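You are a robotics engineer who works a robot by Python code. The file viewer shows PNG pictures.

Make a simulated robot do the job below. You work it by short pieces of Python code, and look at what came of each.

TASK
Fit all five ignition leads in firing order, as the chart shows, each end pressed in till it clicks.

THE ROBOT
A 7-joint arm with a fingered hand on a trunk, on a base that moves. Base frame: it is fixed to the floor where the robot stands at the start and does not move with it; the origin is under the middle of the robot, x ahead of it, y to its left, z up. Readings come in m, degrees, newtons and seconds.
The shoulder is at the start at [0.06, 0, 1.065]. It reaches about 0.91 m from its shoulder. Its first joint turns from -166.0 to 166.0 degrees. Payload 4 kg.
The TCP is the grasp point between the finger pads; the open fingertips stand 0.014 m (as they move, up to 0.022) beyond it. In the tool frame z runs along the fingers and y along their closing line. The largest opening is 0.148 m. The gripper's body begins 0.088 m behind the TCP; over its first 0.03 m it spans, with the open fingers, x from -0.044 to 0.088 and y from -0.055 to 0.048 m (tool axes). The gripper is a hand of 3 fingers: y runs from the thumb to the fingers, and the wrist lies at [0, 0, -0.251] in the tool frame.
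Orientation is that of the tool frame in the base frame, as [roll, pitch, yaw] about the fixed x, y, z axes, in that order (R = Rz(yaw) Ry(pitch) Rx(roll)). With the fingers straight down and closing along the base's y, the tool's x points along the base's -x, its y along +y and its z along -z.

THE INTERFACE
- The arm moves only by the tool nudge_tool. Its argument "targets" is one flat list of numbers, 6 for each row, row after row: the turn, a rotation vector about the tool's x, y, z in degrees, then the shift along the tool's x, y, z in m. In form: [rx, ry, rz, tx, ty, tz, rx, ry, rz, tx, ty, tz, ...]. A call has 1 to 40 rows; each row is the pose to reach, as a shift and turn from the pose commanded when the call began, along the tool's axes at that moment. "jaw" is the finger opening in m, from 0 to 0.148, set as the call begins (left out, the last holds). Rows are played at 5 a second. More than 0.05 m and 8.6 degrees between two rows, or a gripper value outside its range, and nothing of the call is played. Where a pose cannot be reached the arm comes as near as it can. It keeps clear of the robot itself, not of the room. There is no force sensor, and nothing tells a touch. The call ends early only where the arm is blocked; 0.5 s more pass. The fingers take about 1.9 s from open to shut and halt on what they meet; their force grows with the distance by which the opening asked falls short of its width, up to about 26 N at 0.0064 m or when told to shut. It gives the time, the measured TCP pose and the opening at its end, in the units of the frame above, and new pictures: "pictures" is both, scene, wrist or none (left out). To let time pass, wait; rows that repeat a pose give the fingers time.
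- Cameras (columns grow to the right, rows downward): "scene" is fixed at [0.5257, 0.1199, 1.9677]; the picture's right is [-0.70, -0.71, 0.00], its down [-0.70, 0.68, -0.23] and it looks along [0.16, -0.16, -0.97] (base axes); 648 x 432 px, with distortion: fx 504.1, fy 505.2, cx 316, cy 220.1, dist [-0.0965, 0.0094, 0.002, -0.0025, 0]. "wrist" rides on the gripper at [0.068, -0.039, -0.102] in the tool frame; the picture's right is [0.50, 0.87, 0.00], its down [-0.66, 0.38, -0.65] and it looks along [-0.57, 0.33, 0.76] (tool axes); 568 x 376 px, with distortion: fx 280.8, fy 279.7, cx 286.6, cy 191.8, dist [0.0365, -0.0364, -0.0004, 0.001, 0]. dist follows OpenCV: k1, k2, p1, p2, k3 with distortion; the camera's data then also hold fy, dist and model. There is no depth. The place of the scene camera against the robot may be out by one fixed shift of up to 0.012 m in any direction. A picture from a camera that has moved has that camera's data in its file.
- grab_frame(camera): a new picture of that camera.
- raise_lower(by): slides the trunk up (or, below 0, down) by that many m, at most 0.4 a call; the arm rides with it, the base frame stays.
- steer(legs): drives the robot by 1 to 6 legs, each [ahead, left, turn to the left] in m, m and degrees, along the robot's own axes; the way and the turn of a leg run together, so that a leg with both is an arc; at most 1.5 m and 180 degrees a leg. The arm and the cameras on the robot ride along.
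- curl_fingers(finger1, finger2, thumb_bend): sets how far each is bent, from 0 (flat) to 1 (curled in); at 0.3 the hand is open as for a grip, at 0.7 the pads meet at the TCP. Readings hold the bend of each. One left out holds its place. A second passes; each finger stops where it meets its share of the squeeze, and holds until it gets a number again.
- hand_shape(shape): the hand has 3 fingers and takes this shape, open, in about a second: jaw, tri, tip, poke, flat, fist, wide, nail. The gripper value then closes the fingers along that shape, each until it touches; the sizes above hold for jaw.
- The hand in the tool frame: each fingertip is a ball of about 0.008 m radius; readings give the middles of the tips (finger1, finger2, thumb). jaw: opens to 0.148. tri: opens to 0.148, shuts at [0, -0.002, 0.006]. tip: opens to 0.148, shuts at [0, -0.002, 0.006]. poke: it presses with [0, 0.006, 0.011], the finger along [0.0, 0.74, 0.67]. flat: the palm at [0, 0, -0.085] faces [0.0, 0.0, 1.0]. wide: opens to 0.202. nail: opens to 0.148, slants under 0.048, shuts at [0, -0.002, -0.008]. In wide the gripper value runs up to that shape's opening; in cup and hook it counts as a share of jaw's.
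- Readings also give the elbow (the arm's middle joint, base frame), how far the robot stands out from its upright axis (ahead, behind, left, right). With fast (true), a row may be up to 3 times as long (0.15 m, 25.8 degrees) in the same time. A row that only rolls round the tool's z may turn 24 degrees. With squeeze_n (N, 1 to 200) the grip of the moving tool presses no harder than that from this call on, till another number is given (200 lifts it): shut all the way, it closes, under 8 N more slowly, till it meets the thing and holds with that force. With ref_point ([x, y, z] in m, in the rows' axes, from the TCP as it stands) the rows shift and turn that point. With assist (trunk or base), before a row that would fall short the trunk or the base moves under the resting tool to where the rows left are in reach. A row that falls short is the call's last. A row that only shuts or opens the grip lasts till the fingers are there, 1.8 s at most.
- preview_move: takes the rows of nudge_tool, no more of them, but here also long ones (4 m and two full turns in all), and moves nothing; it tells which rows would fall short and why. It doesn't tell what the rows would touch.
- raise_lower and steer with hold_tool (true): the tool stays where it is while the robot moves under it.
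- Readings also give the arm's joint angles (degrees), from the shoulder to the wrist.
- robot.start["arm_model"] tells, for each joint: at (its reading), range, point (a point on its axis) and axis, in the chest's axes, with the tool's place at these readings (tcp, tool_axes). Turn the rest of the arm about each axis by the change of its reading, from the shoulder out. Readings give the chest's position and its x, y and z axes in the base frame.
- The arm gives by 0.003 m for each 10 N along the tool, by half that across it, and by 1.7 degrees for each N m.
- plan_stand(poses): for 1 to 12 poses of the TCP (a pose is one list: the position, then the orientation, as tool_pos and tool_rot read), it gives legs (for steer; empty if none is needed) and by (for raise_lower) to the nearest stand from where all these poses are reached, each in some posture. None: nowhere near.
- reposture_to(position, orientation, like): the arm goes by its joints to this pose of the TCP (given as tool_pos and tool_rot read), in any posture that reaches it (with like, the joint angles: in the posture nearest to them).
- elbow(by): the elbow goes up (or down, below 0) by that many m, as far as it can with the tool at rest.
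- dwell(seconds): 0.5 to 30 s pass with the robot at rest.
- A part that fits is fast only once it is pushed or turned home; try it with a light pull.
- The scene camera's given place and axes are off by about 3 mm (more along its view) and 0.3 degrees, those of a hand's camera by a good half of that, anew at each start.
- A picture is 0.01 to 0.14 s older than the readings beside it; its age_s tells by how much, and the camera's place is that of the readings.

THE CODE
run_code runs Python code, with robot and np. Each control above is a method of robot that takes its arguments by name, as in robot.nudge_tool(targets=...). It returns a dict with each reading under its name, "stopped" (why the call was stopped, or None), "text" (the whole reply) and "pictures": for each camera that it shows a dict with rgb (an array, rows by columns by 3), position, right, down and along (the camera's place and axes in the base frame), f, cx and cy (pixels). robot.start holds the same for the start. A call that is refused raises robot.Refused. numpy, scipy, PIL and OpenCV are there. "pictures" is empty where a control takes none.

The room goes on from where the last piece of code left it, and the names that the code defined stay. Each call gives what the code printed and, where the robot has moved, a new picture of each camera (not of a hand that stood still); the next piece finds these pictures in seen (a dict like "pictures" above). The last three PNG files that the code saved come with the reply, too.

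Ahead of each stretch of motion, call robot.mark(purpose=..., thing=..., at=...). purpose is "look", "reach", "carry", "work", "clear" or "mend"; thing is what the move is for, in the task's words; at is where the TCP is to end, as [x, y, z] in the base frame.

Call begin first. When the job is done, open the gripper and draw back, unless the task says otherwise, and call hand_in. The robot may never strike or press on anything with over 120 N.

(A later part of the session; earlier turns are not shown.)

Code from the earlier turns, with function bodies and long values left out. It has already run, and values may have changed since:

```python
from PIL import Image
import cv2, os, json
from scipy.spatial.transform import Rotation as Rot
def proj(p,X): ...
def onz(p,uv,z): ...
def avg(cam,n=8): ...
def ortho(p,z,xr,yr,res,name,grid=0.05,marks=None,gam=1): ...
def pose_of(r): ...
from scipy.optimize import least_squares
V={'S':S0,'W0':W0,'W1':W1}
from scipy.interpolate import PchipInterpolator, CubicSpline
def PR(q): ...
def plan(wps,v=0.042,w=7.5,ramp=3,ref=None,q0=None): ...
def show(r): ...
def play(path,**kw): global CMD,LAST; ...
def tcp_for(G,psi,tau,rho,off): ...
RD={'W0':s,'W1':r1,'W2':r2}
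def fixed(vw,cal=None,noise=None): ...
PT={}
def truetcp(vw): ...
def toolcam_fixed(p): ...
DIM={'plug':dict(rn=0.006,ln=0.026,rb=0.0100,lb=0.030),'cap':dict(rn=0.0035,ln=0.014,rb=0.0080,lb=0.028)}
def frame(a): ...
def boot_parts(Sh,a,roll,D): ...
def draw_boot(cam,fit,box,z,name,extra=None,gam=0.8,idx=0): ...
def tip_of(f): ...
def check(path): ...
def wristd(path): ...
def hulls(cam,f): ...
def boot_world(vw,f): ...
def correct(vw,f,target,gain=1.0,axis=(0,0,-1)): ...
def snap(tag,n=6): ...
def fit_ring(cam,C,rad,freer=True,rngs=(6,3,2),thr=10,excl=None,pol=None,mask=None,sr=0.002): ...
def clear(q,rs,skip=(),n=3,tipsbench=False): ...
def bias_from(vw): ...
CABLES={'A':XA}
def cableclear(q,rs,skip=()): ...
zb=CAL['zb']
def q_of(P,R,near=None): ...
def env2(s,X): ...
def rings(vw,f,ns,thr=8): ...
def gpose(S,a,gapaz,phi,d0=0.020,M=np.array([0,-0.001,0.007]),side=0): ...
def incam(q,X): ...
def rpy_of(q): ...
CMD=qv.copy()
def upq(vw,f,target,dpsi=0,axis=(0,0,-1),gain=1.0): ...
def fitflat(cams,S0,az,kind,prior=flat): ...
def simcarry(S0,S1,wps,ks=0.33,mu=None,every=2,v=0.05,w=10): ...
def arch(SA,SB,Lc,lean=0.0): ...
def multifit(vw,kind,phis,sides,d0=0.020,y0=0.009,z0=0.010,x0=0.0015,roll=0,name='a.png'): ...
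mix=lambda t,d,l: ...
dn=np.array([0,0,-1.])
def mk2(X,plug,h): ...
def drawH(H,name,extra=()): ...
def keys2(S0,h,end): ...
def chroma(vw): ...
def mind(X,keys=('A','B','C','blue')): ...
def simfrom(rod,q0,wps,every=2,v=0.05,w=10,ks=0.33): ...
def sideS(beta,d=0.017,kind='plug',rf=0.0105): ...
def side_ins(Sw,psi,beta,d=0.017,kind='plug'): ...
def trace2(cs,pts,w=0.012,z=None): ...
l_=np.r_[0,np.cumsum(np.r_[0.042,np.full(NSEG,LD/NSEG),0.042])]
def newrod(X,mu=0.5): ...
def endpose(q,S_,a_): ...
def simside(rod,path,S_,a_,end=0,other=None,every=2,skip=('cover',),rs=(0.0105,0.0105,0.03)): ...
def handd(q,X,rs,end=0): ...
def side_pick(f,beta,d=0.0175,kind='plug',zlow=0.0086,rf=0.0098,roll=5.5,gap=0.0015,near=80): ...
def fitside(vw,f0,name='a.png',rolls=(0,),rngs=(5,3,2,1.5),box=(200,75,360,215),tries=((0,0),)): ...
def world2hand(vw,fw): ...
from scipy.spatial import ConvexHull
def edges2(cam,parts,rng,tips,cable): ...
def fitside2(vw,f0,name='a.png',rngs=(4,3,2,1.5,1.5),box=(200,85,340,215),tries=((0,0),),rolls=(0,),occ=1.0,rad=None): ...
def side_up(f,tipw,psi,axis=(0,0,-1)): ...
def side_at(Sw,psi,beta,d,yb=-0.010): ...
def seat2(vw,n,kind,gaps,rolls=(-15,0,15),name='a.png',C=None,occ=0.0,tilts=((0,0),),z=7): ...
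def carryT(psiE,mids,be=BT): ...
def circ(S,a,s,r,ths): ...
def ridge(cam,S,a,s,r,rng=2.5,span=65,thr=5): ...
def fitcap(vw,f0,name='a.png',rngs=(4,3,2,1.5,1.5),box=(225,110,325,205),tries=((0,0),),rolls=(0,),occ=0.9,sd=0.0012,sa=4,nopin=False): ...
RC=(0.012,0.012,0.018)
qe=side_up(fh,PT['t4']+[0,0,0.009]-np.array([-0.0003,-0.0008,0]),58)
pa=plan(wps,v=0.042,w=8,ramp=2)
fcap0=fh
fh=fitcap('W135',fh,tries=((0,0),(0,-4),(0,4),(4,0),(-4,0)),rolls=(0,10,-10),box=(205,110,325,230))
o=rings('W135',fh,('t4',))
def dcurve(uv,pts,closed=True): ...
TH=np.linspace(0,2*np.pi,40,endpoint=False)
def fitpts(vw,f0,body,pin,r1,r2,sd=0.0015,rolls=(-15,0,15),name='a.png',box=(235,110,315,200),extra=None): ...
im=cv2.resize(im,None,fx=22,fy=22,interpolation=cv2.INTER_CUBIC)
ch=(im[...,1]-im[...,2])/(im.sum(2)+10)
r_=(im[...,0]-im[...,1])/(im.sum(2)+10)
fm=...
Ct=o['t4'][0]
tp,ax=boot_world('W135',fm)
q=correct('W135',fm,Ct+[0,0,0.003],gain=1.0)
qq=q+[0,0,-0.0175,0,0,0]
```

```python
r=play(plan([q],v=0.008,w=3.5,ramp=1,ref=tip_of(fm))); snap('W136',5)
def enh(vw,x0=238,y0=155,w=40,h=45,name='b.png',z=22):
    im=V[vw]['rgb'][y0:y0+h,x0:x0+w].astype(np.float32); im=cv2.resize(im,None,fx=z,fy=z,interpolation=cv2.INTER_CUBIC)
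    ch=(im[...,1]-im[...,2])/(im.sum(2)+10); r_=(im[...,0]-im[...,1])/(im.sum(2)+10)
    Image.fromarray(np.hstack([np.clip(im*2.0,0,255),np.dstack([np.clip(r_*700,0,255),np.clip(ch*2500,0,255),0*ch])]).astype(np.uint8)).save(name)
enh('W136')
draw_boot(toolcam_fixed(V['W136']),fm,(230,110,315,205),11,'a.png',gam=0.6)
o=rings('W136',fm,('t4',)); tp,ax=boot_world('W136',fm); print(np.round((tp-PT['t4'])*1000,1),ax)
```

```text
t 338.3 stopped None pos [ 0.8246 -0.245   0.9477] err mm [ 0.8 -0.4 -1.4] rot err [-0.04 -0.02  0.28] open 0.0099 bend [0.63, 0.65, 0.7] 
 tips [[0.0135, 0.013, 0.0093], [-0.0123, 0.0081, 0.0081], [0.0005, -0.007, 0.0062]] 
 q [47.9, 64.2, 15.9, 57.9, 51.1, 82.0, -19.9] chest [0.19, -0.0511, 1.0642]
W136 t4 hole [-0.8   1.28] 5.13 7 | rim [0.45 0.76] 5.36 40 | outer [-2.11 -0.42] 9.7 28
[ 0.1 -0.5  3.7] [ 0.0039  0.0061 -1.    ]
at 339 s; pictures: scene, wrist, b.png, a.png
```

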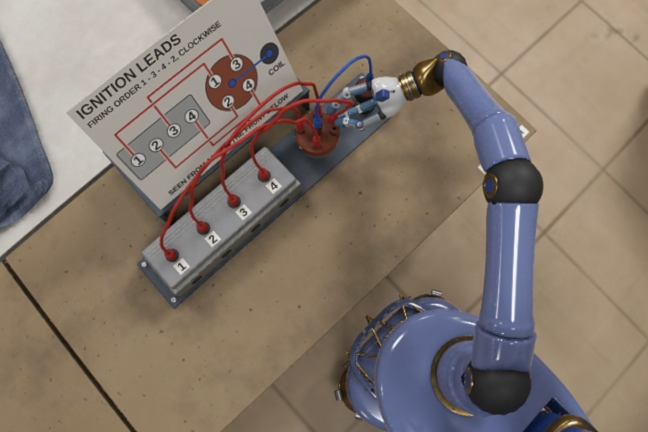

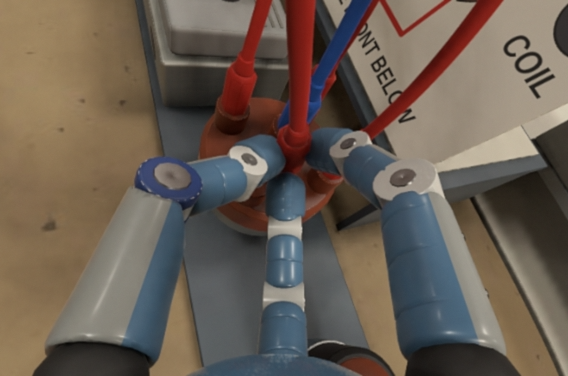

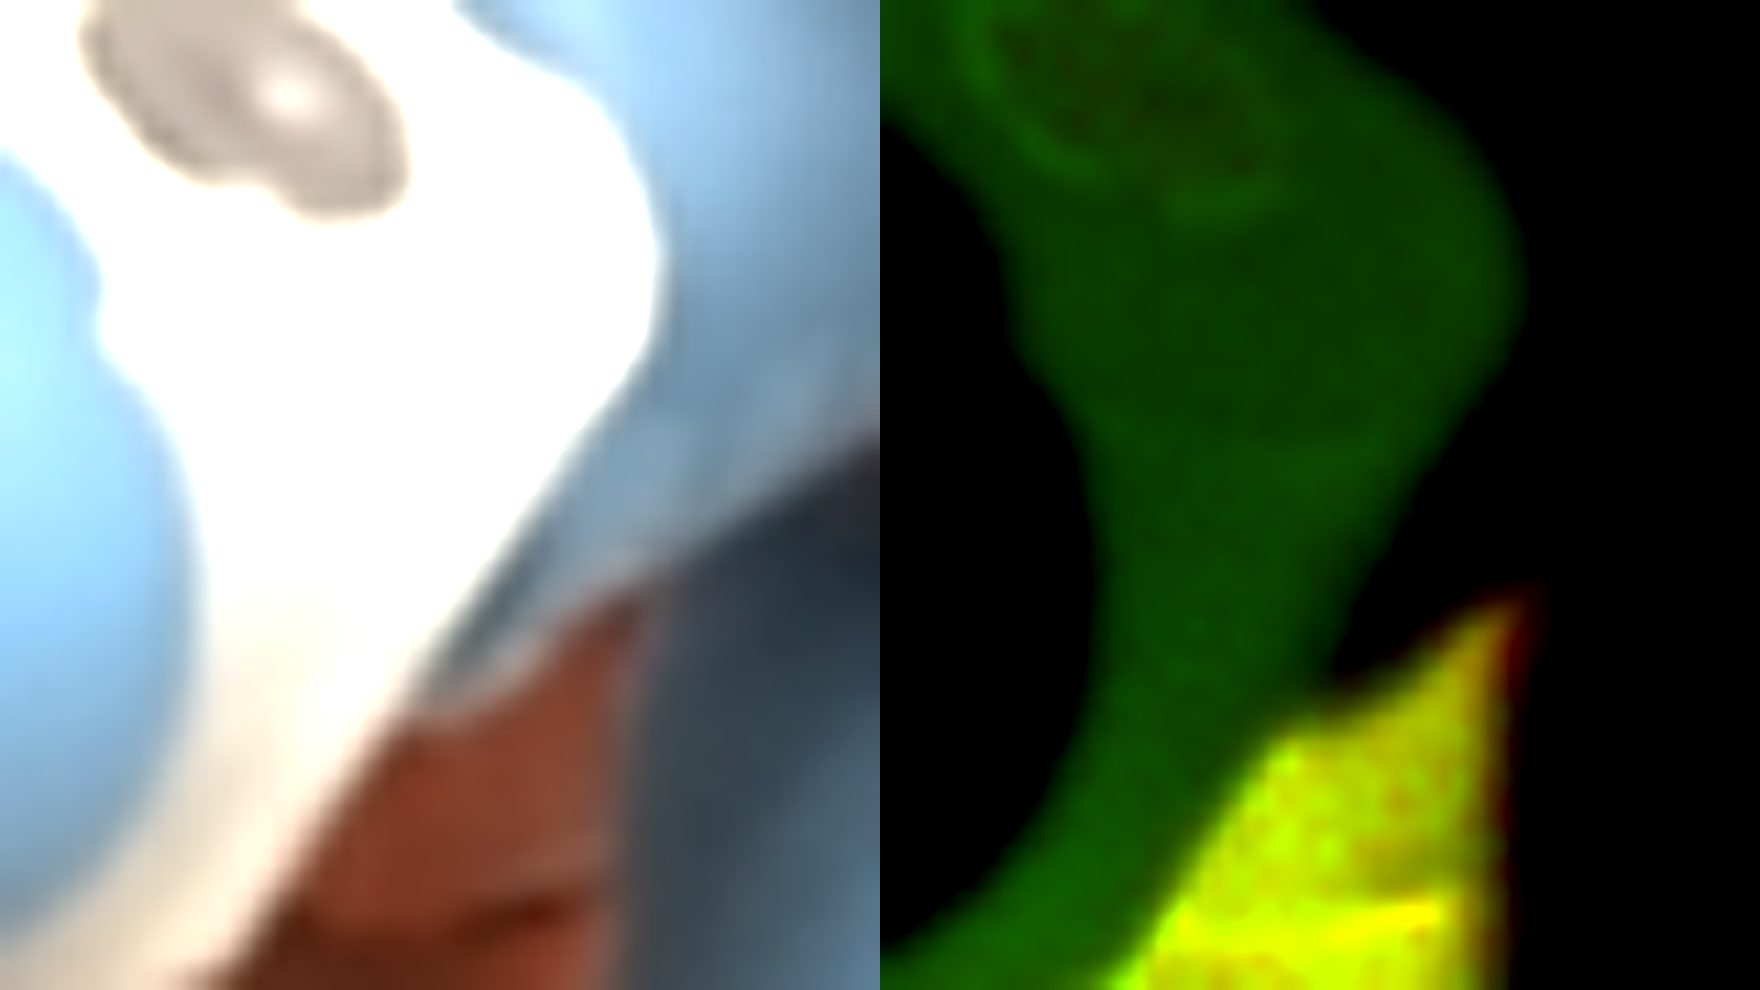

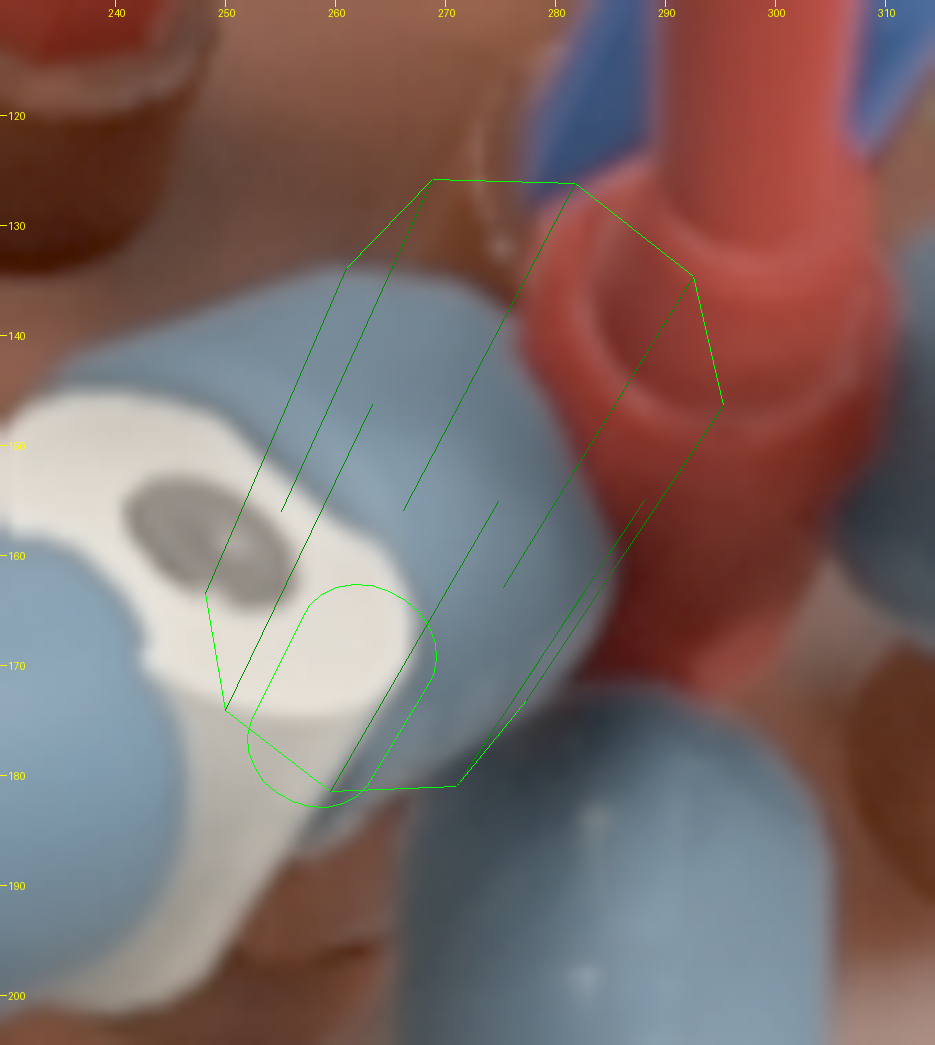

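```python
import time; t0=time.time()
c=toolcam_fixed(V['W136']); t=np.array(RD['W136']['fingertips'])
r1=np.array([(283,135),(284,141),(288,145.5),(295,148),(302,147),(307,142)],float); r2=np.array([(289.5,125),(292,129.5),(298,131.5),(304,130),(306.5,126)],float); bd=np.array([(278,129),(276.5,138),(310.5,137),(308.5,151),(302,163),(299.5,169),(294,173)],float)
T16=np.linspace(0,2*np.pi,16,endpoint=False)
def unq(x):
    b,y=x[3]*30,x[4]*30; return x[:3],np.array([-np.cos(b)*np.cos(y),np.sin(y),np.sin(b)*np.cos(y)])
def resq(x):
    S,a=unq(x); U=proj(c,np.vstack([circ(S,a,-0.031,0.00605,T16),circ(S,a,-0.0405,0.00355,T16),circ(S,a,0,0.0081,T16),circ(S,a,-0.028,0.0081,T16)])); B=U[32:]; d=t-S; pp=np.linalg.norm(d-np.outer(d@a,a),axis=1)
    return np.r_[dcurve(U[:16],r1)/0.6,dcurve(U[16:32],r2)/0.8,dcurve(B[cv2.convexHull(B.astype(np.float32),returnPoints=False)[:,0]],bd)/0.8,(pp-0.014)/0.002]
o_=least_squares(resq,[-0.008,0.008,0.022,0.65/30,0.2/30],x_scale=0.001,max_nfev=10)
S,a=unq(o_.x); d=S-t; al=d@a; pv_=d-np.outer(al,a); fq=(S,a,0,DIM['cap'],[[]]); tp,ax=boot_world('W136',fq)
print('cost',o_.cost,'S',S,'beta,yaw',np.degrees(o_.x[3:]*30),'behind',al*1000,'tip->axis vectors',pv_*1000,np.linalg.norm(pv_,axis=1)*1000,'\nworld tip',(tp-PT['t4'])*1000,ax,time.time()-t0)
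```

```text
cost 7.57748490427068 S [-0.0071  0.0071  0.024 ] beta,yaw [35.1219 18.5069] behind [22.1443  4.343  20.1007] tip->axis vectors [[ -3.463  -12.9734   2.6247]
 [  8.5297  -2.423   13.5365]
 [  7.9519   7.6753   6.8396]] [13.6818 16.1822 12.997 ] 
world tip [16.3932  0.5893  7.6408] [ 0.2458  0.0702 -0.9668] 0.12276363372802734
at 339 s; pictures: none, as the robot has not moved
```

```python
Gq=np.array([0.004,0.003,0.016])
qs=tcp_for([0.615,-0.395,0.8150],56,0,24,Gq)
robot.mark(purpose='mend',thing='cap end of lead 4, lay it down to grip anew',at=list(qs[:3]))
pa=plan([CMD+[-0.035,-0.008,0.012,5,-6,3],tcp_for([0.715,-0.30,0.93],53,3,-35,Gq),tcp_for([0.645,-0.37,0.86],56,0,5,Gq),qs],v=0.045,w=8.3,ramp=2)
r=play(pa); print(len(pa)); snap('W137',2)
```

```text
t 342.3 stopped None pos [ 0.6135 -0.3927  0.831 ] err mm [-0.6 -1.7 -0.2] rot err [ 0.27  0.04 -0.18] open 0.0083 bend [0.64, 0.66, 0.7] 
 tips [[0.0123, 0.0122, 0.0087], [-0.0119, 0.0069, 0.0081], [0.0005, -0.007, 0.0062]] 
 q [13.2, 46.4, -25.3, 96.3, -8.5, 41.8, 9.1] chest [0.1901, -0.0511, 1.0642]
13
at 342 s; pictures: scene, wrist
```

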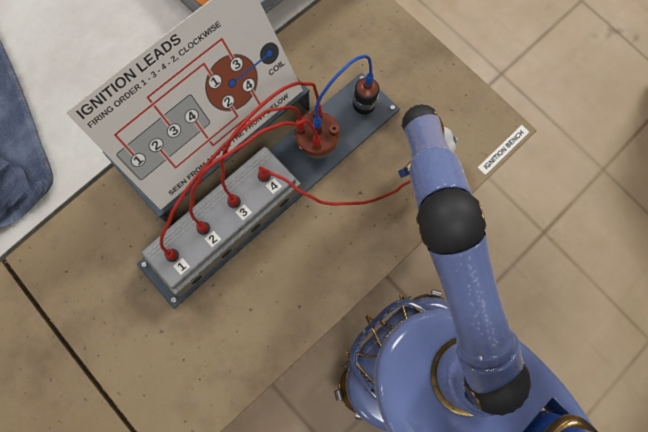

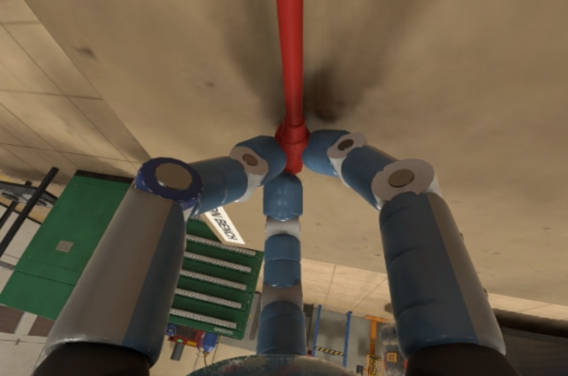

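```python
robot.mark(purpose='mend',thing='cap end of lead 4, lay it down to grip anew',at=list(CMD[:3]))
LAST=robot.curl_fingers(finger1=0.62,finger2=0.62,thumb_bend=0.53); show(LAST); snap('W138',4)
```

```text
t 343.5 stopped None pos [ 0.614  -0.3925  0.8309] err mm [-0.1 -1.5 -0.3] rot err [ 0.08 -0.06 -0.1 ] open 0.0394 bend [0.62, 0.62, 0.53] 
 tips [[0.0202, 0.012, 0.0063], [-0.019, 0.011, 0.0061], [-0.0007, -0.0384, 0.0059]] 
 q [13.1, 46.5, -25.4, 96.3, -8.6, 41.8, 9.2] chest [0.1901, -0.0511, 1.0642]
at 343 s; pictures: scene, wrist
```

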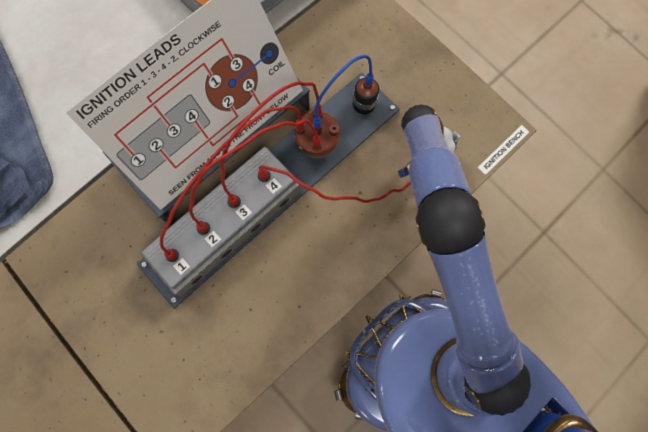

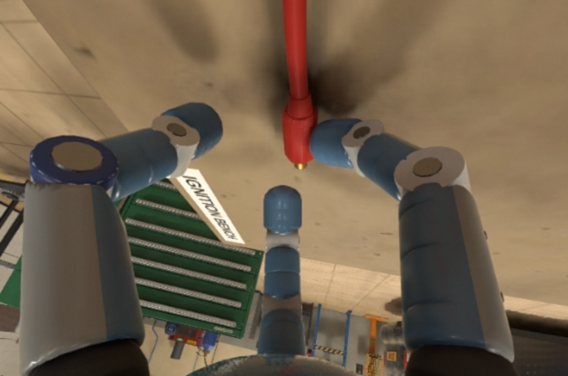

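```python
c=fixed('W138'); S0=onz(c,np.array([299.,155.]),zb+0.0077); S1=onz(c,np.array([299.,108.]),zb+0.0077); az0=np.degrees(np.arctan2(*(S0-S1)[1::-1])); print(S0,az0)
f=fitflat([c],S0,az0,'cap'); u=proj(c,f[0]).astype(int); draw_boot(c,f,(u[0]-55,u[1]-85,u[0]+55,u[1]+35),8,'a.png')
P=truetcp('W138'); R=pose_of(LAST)[1]; T=P+np.array(LAST['fingertips'])@R.T; d=f[0]-T; al=d@f[1]; print('tips z',(T[:,2]-zb)*1000,'behind',al*1000,'radial',np.linalg.norm(d-np.outer(al,f[1]),axis=1)*1000)
V['SD3']=avg('scene',4); ortho(fixed('SD3'),zb+0.004,(0.48,0.95),(-0.6,0.1),0.0007,'b.png',gam=0.8,marks=[f[0],f[0]-f[1]*0.042])
```

```text
[ 0.6161 -0.4076  0.8089] -93.85363315702767
cap score 43 [ 0.6166 -0.4049  0.8086] az -93.1 slope 0.6 roll 2
tips z [16.3595 32.4239 25.1927] behind [ 19.6601 -10.6647  29.2454] radial [17.411  25.3031 42.2533]
at 343 s; pictures: a.png, b.png
```

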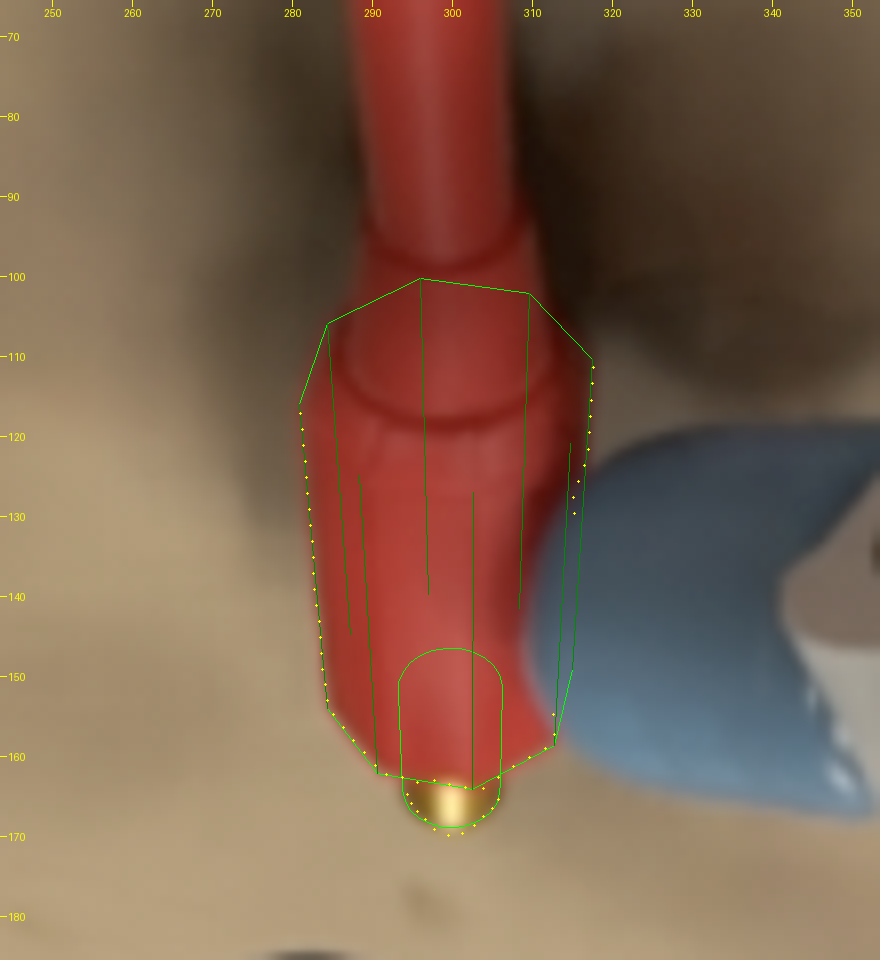

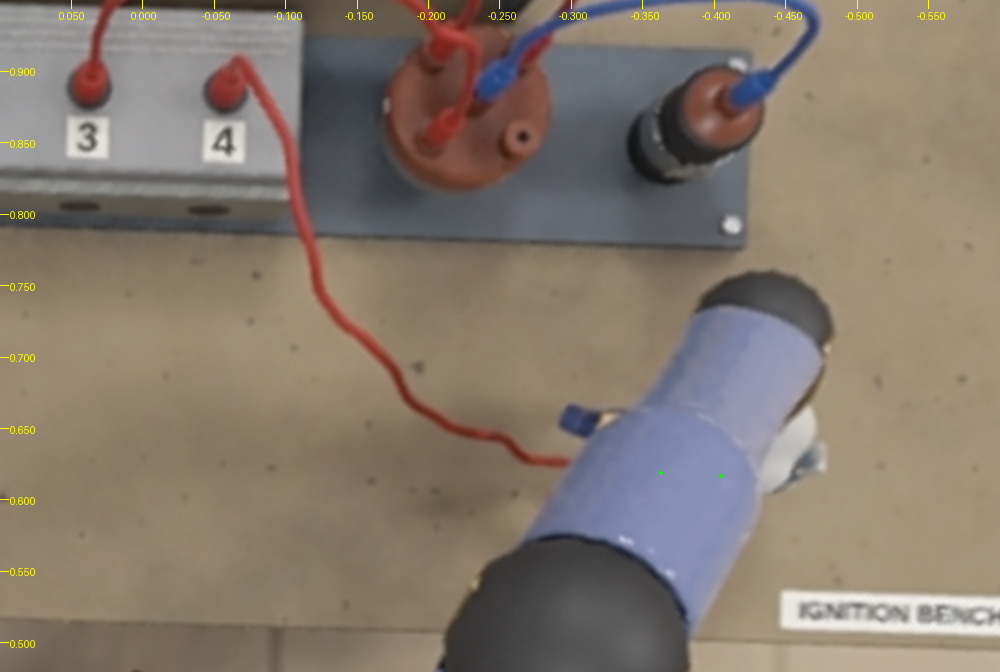

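```python
fT=f; BIAS=bias_from('W138'); print(BIAS)
PK=dict(d=0.018,kind='cap',zlow=0.0083,rf=0.0092,roll=-1.5,gap=0.0008,near=87)
qt=side_pick(fT,6,**PK); qt[:3]-=BIAS; hov=qt+[0.0015,0,0.022,0,0,0]
pa=plan([CMD+[0.003,0.002,0.009,8,0,-4],hov],v=0.02,w=8,ramp=2)
for q in pa:
    P,R=PR(q); T=P+np.array(LAST['fingertips'])@R.T; d=fT[0]-T; al=d@fT[1]; print(np.round(q,3),np.round(np.linalg.norm(d-np.outer(al,fT[1]),axis=1)*1000,1))
robot.mark(purpose='reach',thing='cap end of lead 4',at=list(qt[:3]))
r=play(pa); LAST=robot.curl_fingers(finger1=0.694,finger2=0.694,thumb_bend=0.545); show(LAST); snap('W139',6); print(bias_from('W139'))
f=fitflat([fixed('W139')],fT[0],-93,'cap'); u=proj(fixed('W139'),f[0]).astype(int); draw_boot(fixed('W139'),f,(u[0]-60,u[1]-80,u[0]+70,u[1]+40),7,'a.png')
```

```text
[-0.0004 -0.0015  0.0001]
[ 0.615 -0.39   0.836 59.218  0.    22.452] [21.3 29.  43.9]
[ 0.618 -0.389  0.84  65.554  0.008 19.154] [26.2 32.2 45.1]
[ 0.621 -0.387  0.84  71.814  0.197 15.625] [28.3 31.9 43.2]
[ 0.625 -0.386  0.84  77.999  0.602 11.915] [30.4 32.6 40.7]
[ 0.629 -0.386  0.839 84.055  1.175  8.018] [32.4 34.2 37.3]
[ 0.632 -0.385  0.838 87.021  1.508  5.998] [33.4 35.4 35.2]
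t 345.1 stopped None pos [ 0.6315 -0.3862  0.8385] err mm [-0.1 -0.7  0.2] rot err [-0.1  -0.   -0.02] open 0.0397 bend [0.62, 0.62, 0.53] 
 tips [[0.0202, 0.012, 0.0063], [-0.019, 0.011, 0.0061], [-0.0007, -0.0384, 0.0059]] 
 q [35.3, 40.9, -4.2, 95.4, -4.7, 41.6, -31.9] chest [0.1901, -0.051, 1.0642]
t 345.9 stopped None pos [ 0.6314 -0.3866  0.8384] err mm [-0.2 -1.1  0.1] rot err [-0.1  -0.   -0.02] open 0.0284 bend [0.69, 0.69, 0.54] 
 tips [[0.0086, 0.0045, 0.0055], [-0.009, 0.0048, 0.0051], [0.0007, -0.0373, 0.0059]] 
 q [35.3, 40.9, -4.2, 95.4, -4.7, 41.6, -31.9] chest [0.1901, -0.0511, 1.0642]
[-0.0004 -0.0004  0.0003]
cap score 66 [ 0.617  -0.4038  0.8086] az -93.4 slope 1.5 roll -1
at 346 s; pictures: scene, wrist, a.png
```

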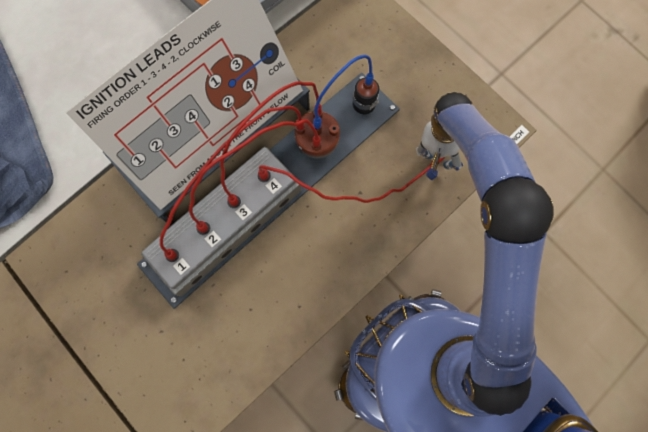

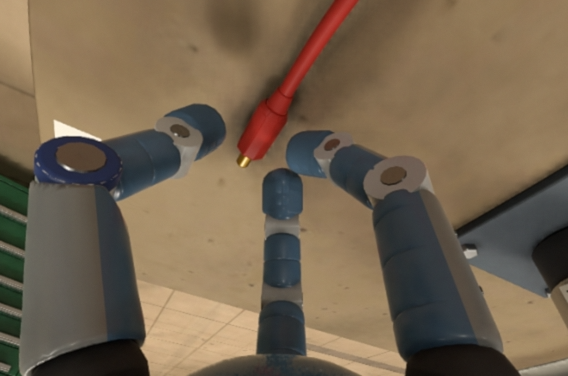

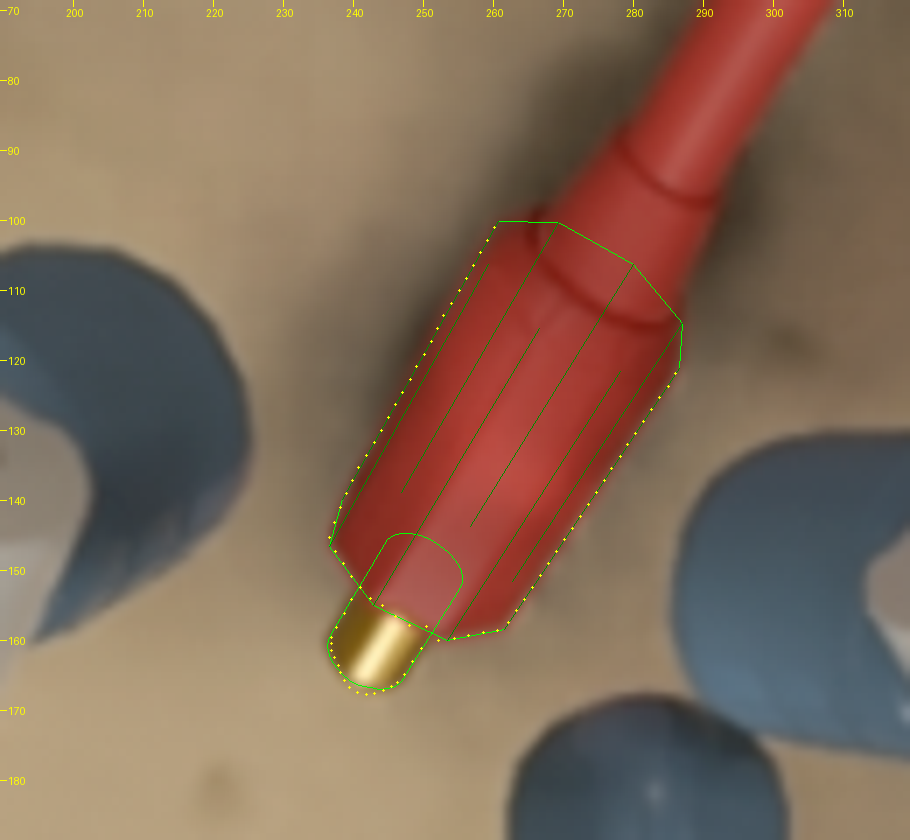

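```python
fT=f; BIAS=bias_from('W139')
qt=side_pick(fT,6,**PK); qt[:3]-=BIAS
r=play(plan([qt+[0.0005,0,0.010,0,0,0],qt],v=0.014,ramp=2))
LAST=robot.curl_fingers(thumb_bend=0.665); show(LAST); snap('W140',4)
f0=world2hand('W140',fT); print(f0[:3]); t=np.array(LAST['fingertips']); f0=(np.r_[f0[0][0],((t[0,1]+t[1,1])/2+t[2,1])/2,f0[0][2]],*f0[1:])
fh=fitcap('W140',f0,rolls=(0,),box=(225,110,325,215))
```

```text
t 346.8 stopped None pos [ 0.6305 -0.3858  0.8158] err mm [-0.  -0.4 -0.3] rot err [-0.1  -0.    0.23] open 0.0279 bend [0.69, 0.69, 0.54] 
 tips [[0.0086, 0.0045, 0.0055], [-0.009, 0.0048, 0.0051], [0.0007, -0.0373, 0.0059]] 
 q [35.4, 43.3, -4.2, 95.6, -4.7, 38.9, -31.7] chest [0.1901, -0.051, 1.0642]
t 348.1 stopped None pos [ 0.6289 -0.387   0.8167] err mm [-1.6 -1.6  0.6] rot err [-0.1  -0.    0.13] open 0.0124 bend [0.68, 0.67, 0.67] 
 tips [[0.0081, 0.0091, 0.0066], [-0.0097, 0.0088, 0.0068], [-0.0003, -0.0176, 0.0089]] 
 q [35.4, 43.2, -4.2, 95.7, -4.7, 39.0, -31.7] chest [0.1898, -0.051, 1.0643]
(array([-0.0168, -0.0119,  0.0106]), array([-0.9968, -0.0028,  0.0796]), np.float64(0.22677773240132026))
W140 score 42 beta 6.2 yaw -0.4 roll 0 behind shoulder [25.7  8.  16.9] radial [13.3 13.4 13.4] outward [ 1.2  3.  -0.1] S [-0.0172 -0.0043  0.0106] tip [-0.0295 -0.0044  0.012 ] sd [0.42 0.15 0.49 0.13 0.28]
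at 348 s; pictures: scene, wrist, a.png
```

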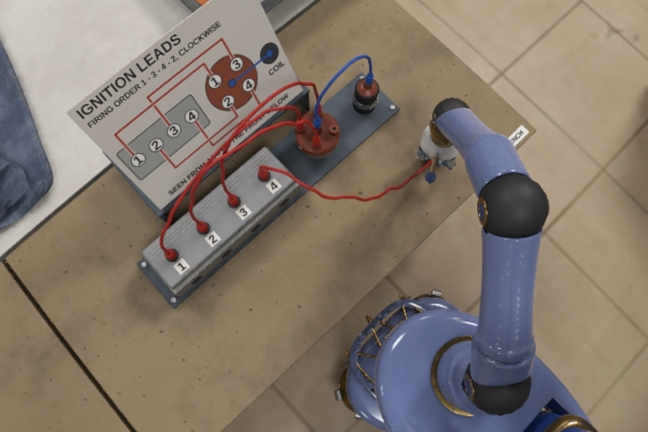

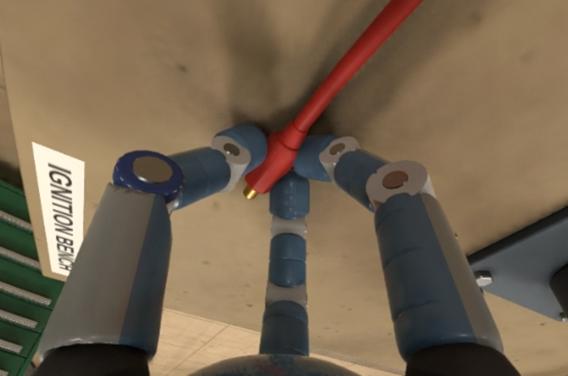

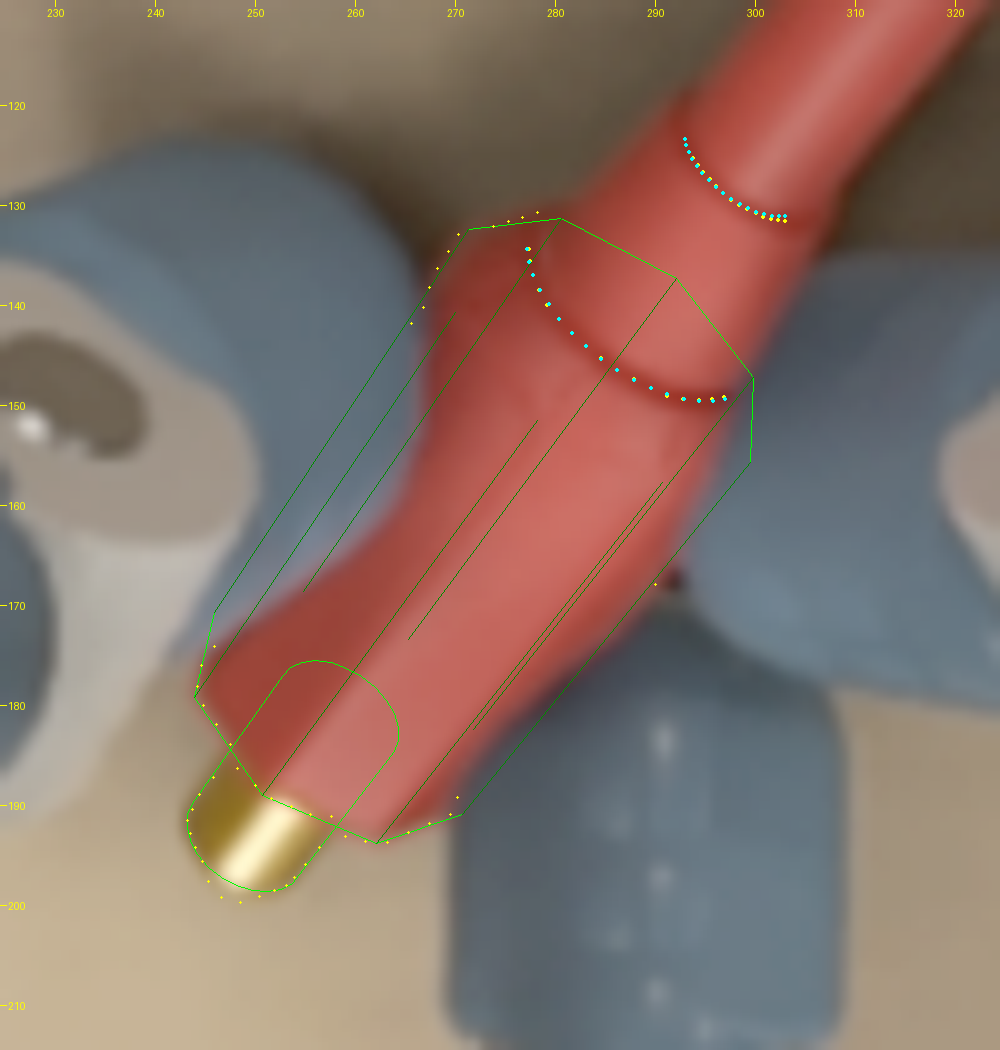

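```python
Gt=np.array([0,-0.0043,0.0087]); RC=(0.0125,0.0125,0.018)
for psi in(30,40,50,58):
    q=side_up(fh,PT['t4']+[0,0,-0.0124],psi); print(psi,clear(q,RC,n=4),cableclear(q,RC,skip=('D',))[:2],wristd([q]))
qe=side_up(fh,PT['t4']+[0,0,0.008]-np.array([0.0,-0.0003,0]),48)
wps=[CMD+[0.002,0.002,0.024,-1,0,-5]]+[tcp_for(m[:3],*m[3:],Gt) for m in[(0.655,-0.345,0.89,72,0,-28),(0.725,-0.285,0.945,56,0,-62),(0.785,-0.25,0.958,49,0,-79)]]+[qe]
pa=plan(wps,v=0.042,w=8,ramp=2)
for q in pa: print(np.round(q,3),round(float((PR(q)[0]+PR(q)[1]@tip_of(fh))[2]),3),clear(q,RC,n=1),cableclear(q,RC,skip=('D',))[:1],wristd([q]))
# cable model for this carry
ctrl=np.array([PT['p4'],PT['p4']+[0,0,0.042],[0.85,-0.047,0.985],[0.80,-0.07,1.01],[0.75,-0.10,0.95],[0.70,-0.15,0.87],[0.66,-0.21,0.815],[0.63,-0.28,0.805],fT[0]-fT[1]*0.042,fT[0]])
uc=np.r_[0,np.cumsum(np.linalg.norm(np.diff(ctrl,axis=0),axis=1))]; rod5=newrod(PchipInterpolator(uc,ctrl)(l_/l_[-1]*uc[-1]),mu=0.3)
pe=endpose(CMD,fh[0],fh[1]); rod5.solve((PT['p4'],dn,None),pe,tw=False,skip=('cover',))
best=None
for a in np.radians(np.arange(0,360,2)):
    rod5.th=0; u=np.array([np.cos(a),np.sin(a),0]); th=rod5.twist(rod5.T,u,pe[2])
    if best is None or abs(th)<best[0]: best=(abs(th),u)
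rod5.th=0; oth=(PT['p4'],dn,best[1]); CD=CABLES.pop('D')
rodT,H=simside(rod5,pa,fh[0],fh[1],end=1,other=oth,skip=('cover','t4'),rs=RC); drawH(H,'a.png')
t0=time.time(); _=fitcap('W140',fh,name=None,rngs=(4,2,1.5)); print(time.time()-t0); t0=time.time(); _=rings('W135',fm,('t4',)); print(time.time()-t0); t0=time.time(); _=correct('W140',fh,PT['t4']); print(time.time()-t0)
```

```text
30 [(-3.4, 't4', 'f20'), (8.8, 'dist', 'f20'), (21.7, 'tc', 'th0'), (23.5, 'boot tc', 'th0')] [(37.7, 'blue', 'f10'), (38.1, 'B', 'th0')] [0.484]
40 [(-3.4, 't4', 'f20'), (8.1, 'dist', 'f20'), (24.0, 'tc', 'th0'), (25.0, 'boot tc', 'f10')] [(36.3, 'blue', 'f10'), (37.4, 'C', 'f10')] [0.527]
50 [(-3.4, 't4', 'f20'), (7.1, 'dist', 'f20'), (23.3, 'boot tc', 'f10'), (23.4, 'tc', 'f20')] [(34.8, 'blue', 'f10'), (35.7, 'C', 'f10')] [0.571]
58 [(-3.4, 't4', 'f20'), (5.9, 'dist', 'f20'), (21.8, 'boot tc', 'f10'), (21.9, 'tc', 'f20')] [(33.5, 'blue', 'f10'), (34.4, 'C', 'f10')] [0.606]
[ 0.632 -0.384  0.836 86.052  1.508  2.145] 0.825 [(20.6, 'bench', 'th0')] [(166.9, 'blue', 'wrist')] [0.508]
[ 0.636 -0.379  0.857 83.633  1.335 -5.323] 0.843 [(42.0, 'bench', 'th0')] [(168.1, 'blue', 'palm')] [0.527]
[  0.642  -0.371   0.872  80.296   0.856 -12.39 ] 0.854 [(56.7, 'bench', 'th0')] [(165.2, 'blue', 'palm')] [0.541]
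[  0.648  -0.362   0.884  76.583   0.336 -19.229] 0.863 [(68.2, 'bench', 'th0')] [(157.0, 'blue', 'f11')] [0.55]
[  0.656  -0.353   0.895  72.917   0.018 -26.117] 0.871 [(79.3, 'bench', 'th0')] [(148.9, 'blue', 'f11')] [0.556]
[  0.665  -0.343   0.907  69.518   0.    -33.206] 0.881 [(91.9, 'bench', 'th0')] [(141.3, 'blue', 'f11')] [0.561]
[  0.676  -0.332   0.919  66.104   0.    -40.293] 0.891 [(104.7, 'bench', 'th0')] [(133.1, 'blue', 'f11')] [0.563]
[  0.69   -0.32    0.931  62.704   0.    -47.386] 0.901 [(115.1, 'bench', 'f22')] [(123.6, 'blue', 'f11')] [0.562]
[  0.706  -0.307   0.941  59.365   0.    -54.508] 0.91 [(111.3, 'coilb', 'f20')] [(113.3, 'blue', 'f11')] [0.558]
[  0.723  -0.294   0.949  56.139   0.    -61.682] 0.917 [(97.2, 't4', 'f10')] [(102.4, 'blue', 'f11')] [0.553]
[  0.743  -0.282   0.955  52.707   0.    -68.758] 0.923 [(78.6, 't4', 'f20')] [(91.1, 'blue', 'f11')] [0.546]
[  0.768  -0.267   0.959  49.561   0.    -75.96 ] 0.927 [(53.8, 't4', 'f20')] [(76.9, 'blue', 'f11')] [0.542]
[  0.804  -0.248   0.956  50.143  -1.72  -81.953] 0.925 [(24.8, 't4', 'f20')] [(45.4, 'blue', 'f10')] [0.551]
[  0.822  -0.24    0.95   52.04   -4.064 -83.739] 0.92 [(12.8, 't4', 'f20')] [(28.4, 'blue', 'f10')] [0.558]
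0 [ 0.632 -0.384  0.836] [86.  2.  2.] k fwd 1 fing -1 caz 172 hand [(20, 'f11'), (39, 'f12')] twist -3 ('C', 81)
2 [ 0.642 -0.371  0.872] [ 80.   1. -12.] k fwd 3 fing -4 caz 155 hand [(21, 'f11'), (40, 'f12')] twist -4 ('C', 80)
4 [ 0.656 -0.353  0.895] [ 73.   0. -26.] k fwd 3 fing -6 caz 149 hand [(20, 'f11'), (40, 'f12')] twist 11 ('C', 75)
6 [ 0.676 -0.332  0.919] [ 66.   0. -40.] k fwd 0 fing -6 caz 152 hand [(20, 'f11'), (40, 'f12')] twist 45 ('A', 60)
8 [ 0.706 -0.307  0.941] [ 59.   0. -55.] k fwd -1 fing -3 caz 168 hand [(19, 'f11'), (39, 'f12')] twist 80 ('B', 12)
10 [ 0.743 -0.282  0.955] [ 53.   0. -69.] k fwd -1 fing -1 caz -160 hand [(19, 'f11'), (38, 'f12')] twist 101 ('A', 6)
12 [ 0.804 -0.248  0.956] [ 50.  -2. -82.] k fwd -1 fing 0 caz -115 hand [(19, 'f11'), (38, 'f12')] twist 121 ('A', -2)
13 [ 0.822 -0.24   0.95 ] [ 52.  -4. -84.] k fwd -2 fing 0 caz -122 hand [(19, 'f11'), (38, 'f12')] twist 128 ('A', 0)
W140 score 42 beta 6.3 yaw -0.4 roll -0 behind shoulder [25.6  7.9 16.8] radial [13.3 13.4 13.4] outward [ 1.1  2.9 -0.2] S [-0.0171 -0.0043  0.0105] tip [-0.0295 -0.0044  0.0119] sd [0.42 0.15 0.49 0.13 0.28]
0.5748155117034912
W135 t4 hole [-0.32  0.04] 4.01 90 | rim [-0.25  0.06] 5.27 74 | outer [-0.25 -0.07] 10.14 67
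0.2694056034088135
0.014161825180053711
at 348 s; pictures: a.png
```

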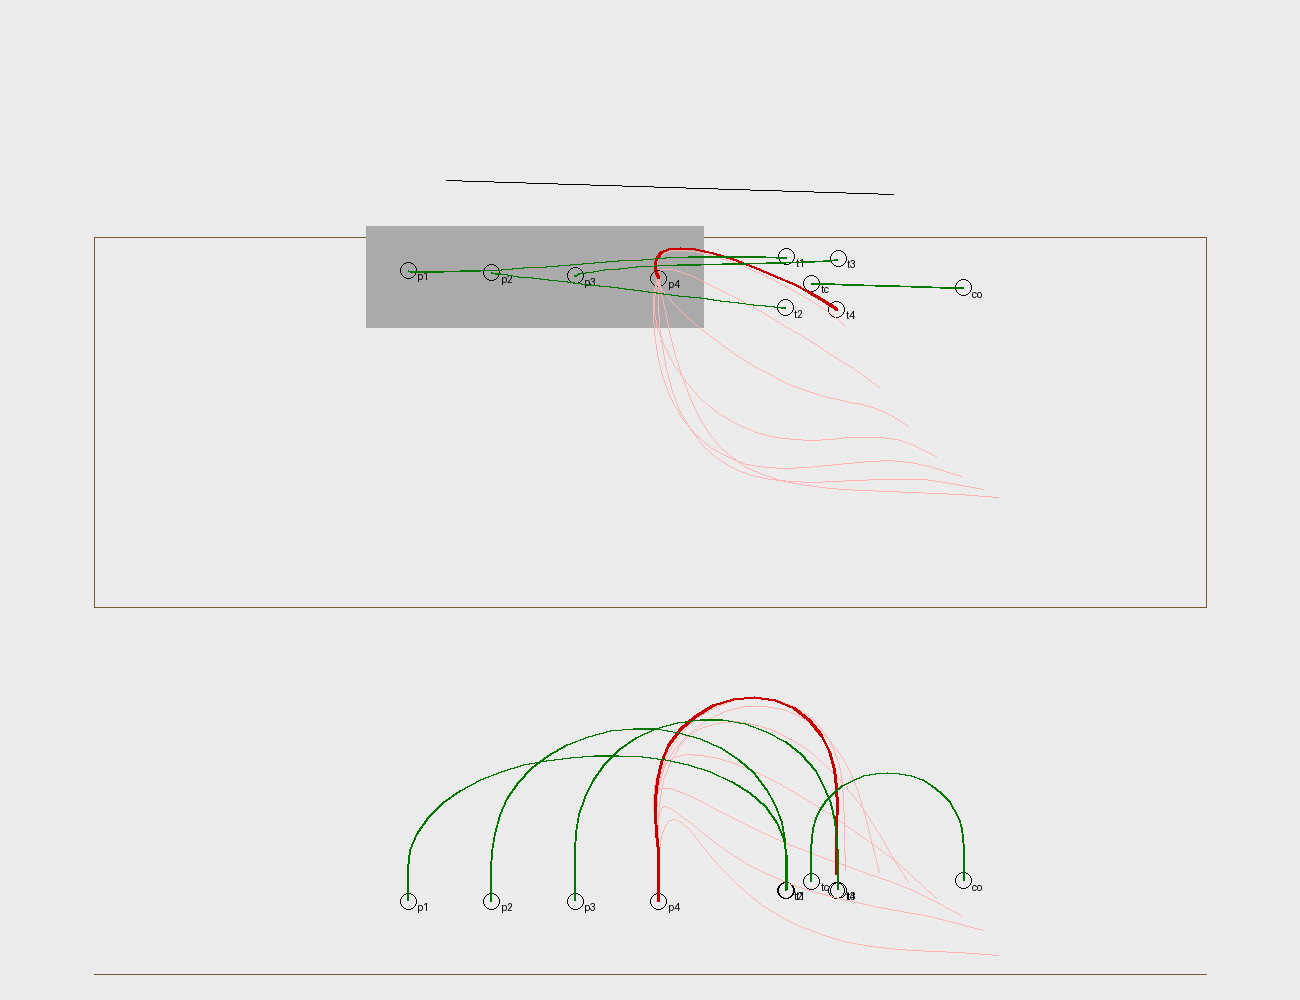

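```python
def line(q1,n,ref,q0=None):
    q0=CMD if q0 is None else q0; P0,R0=PR(q0); P1,R1=PR(q1); rv=Rot.from_matrix(R1@R0.T).as_rotvec(); A=P0+R0@ref; B=P1+R1@ref; out=[]
    for s in np.arange(1,n+1)/n:
        R=Rot.from_rotvec(rv*s).as_matrix()@R0; out.append(q_of(A+(B-A)*s-R@ref,R,q0[3]))
    return out
pv=check(pa); fcap1=fh
robot.mark(purpose='carry',thing='cap end of lead 4',at=list(qe[:3]+[0,0,-0.008]))
r=play(pa); snap('W141',3)
fh=fitcap('W141',fh,rngs=(5,2.5,1.5),box=(225,115,315,215))
Ct,rh,Yh=fit_ring(fixed('W141'),PT['t4'],0.0040,pol=1,rngs=(4,2),thr=8,sr=0.0003,excl=hulls(toolcam_fixed(V['W141']),fh))
tp,ax=boot_world('W141',fh); print('hole-map',np.round((Ct-PT['t4'])*1000,1),len(Yh),'tip-hole',np.round((tp-Ct)*1000,1),ax)
```

```text
14 every row is in reach
t 351.4 stopped None pos [ 0.8202 -0.2423  0.949 ] err mm [-1.4 -2.6 -1.2] rot err [-0.18 -0.01  0.13] open 0.0121 bend [0.68, 0.68, 0.65] 
 tips [[0.0092, 0.0071, 0.0071], [-0.009, 0.0074, 0.0072], [0.0002, -0.0194, 0.0072]] 
 q [61.4, 65.3, 30.7, 78.1, 62.4, 68.6, -44.2] chest [0.1899, -0.0512, 1.0642]
W141 score 39 beta 6.4 yaw -0.9 roll -0 behind shoulder [26.9  8.8 17.6] radial [13.7 14.5 12.9] outward [1.1 3.  2. ] S [-0.0172 -0.0069  0.0112] tip [-0.0296 -0.0071  0.0125] sd [0.38 0.14 0.45 0.12 0.27]
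hole-map [-0.3  0.4  0. ] 70 tip-hole [-2.5  1.5  7.7] [-0.004   0.0034 -1.    ]
at 351 s; pictures: scene, wrist, a.png
```

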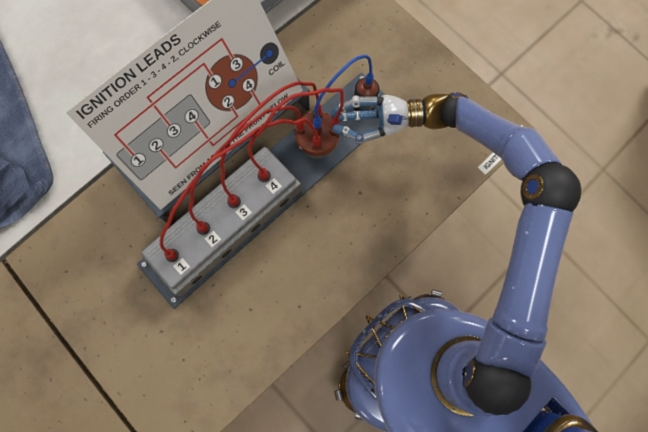

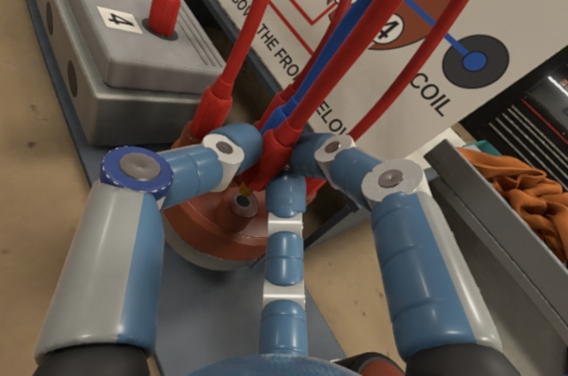

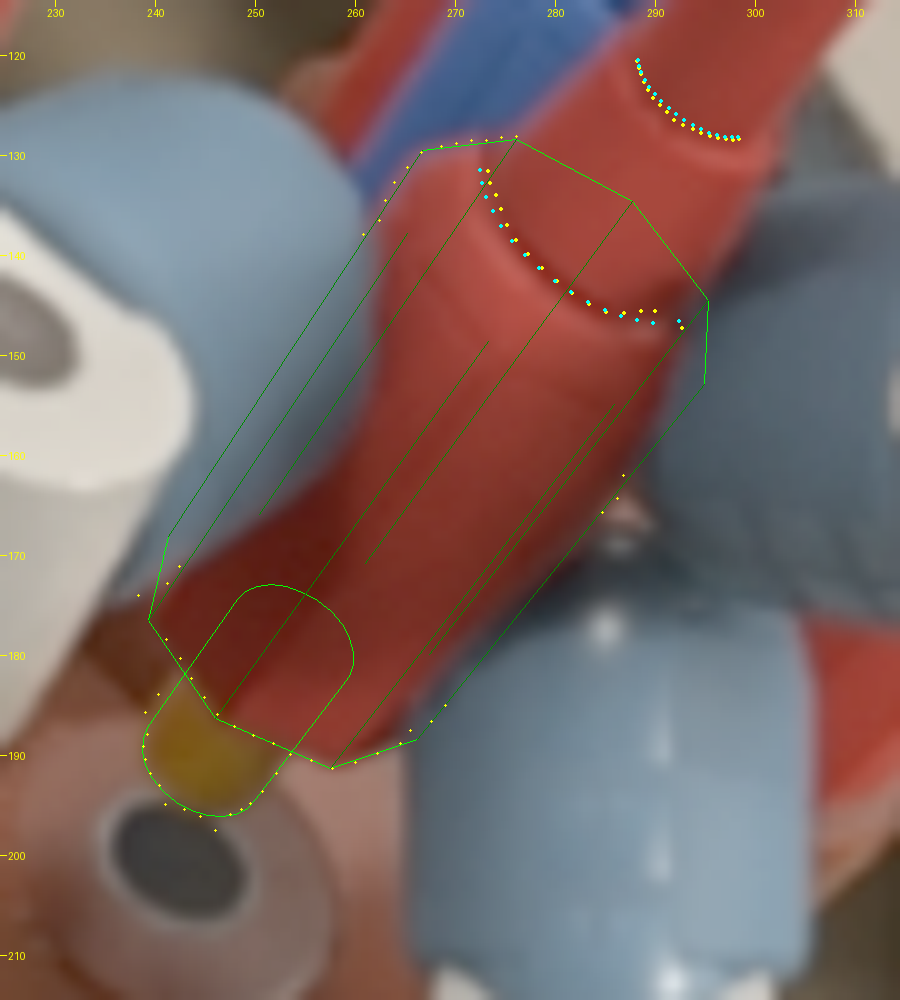

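```python
q=CMD+np.r_[0.0025,-0.0015,-0.0060,0,0,0]
r=play([CMD+np.r_[0.0016,-0.001,-0.003,0,0,0],q]); snap('W142',3)
c=fixed('W142'); Ct,rh,Yh=fit_ring(c,PT['t4'],0.0040,pol=1,rngs=(4,2),thr=8,sr=0.0002,excl=hulls(toolcam_fixed(V['W142']),fh)); Co,ro,Yo=fit_ring(c,PT['t4'],0.0101,rngs=(3,2),thr=8,sr=0.0002,excl=hulls(toolcam_fixed(V['W142']),fh))
tp,ax=boot_world('W142',fh); print('hole-map',np.round((Ct-PT['t4'])*1000,1),len(Yh),'outer-map',np.round((Co-PT['t4'])*1000,1),len(Yo),'tip-hole',np.round((tp-Ct)*1000,1),np.round((tp-Co)*1000,1),ax)
draw_boot(toolcam_fixed(V['W142']),fh,(220,150,290,220),10,'a.png',gam=0.6)
```

```text
t 352.3 stopped None pos [ 0.8237 -0.2408  0.9437] err mm [-0.4  0.4 -0.5] rot err [-0.27  0.04  0.03] open 0.0121 bend [0.68, 0.68, 0.65] 
 tips [[0.0092, 0.0071, 0.0071], [-0.009, 0.0074, 0.0072], [0.0002, -0.0194, 0.0072]] 
 q [60.9, 66.4, 30.5, 76.9, 62.2, 68.5, -44.2] chest [0.1901, -0.0511, 1.0642]
hole-map [-0.8  0.5  0. ] 50 outer-map [-1.2 -0.4  0. ] 60 tip-hole [1.1 0.6 0.9] [1.6 1.5 0.9] [-0.0049  0.0019 -1.    ]
at 352 s; pictures: scene, wrist, a.png
```

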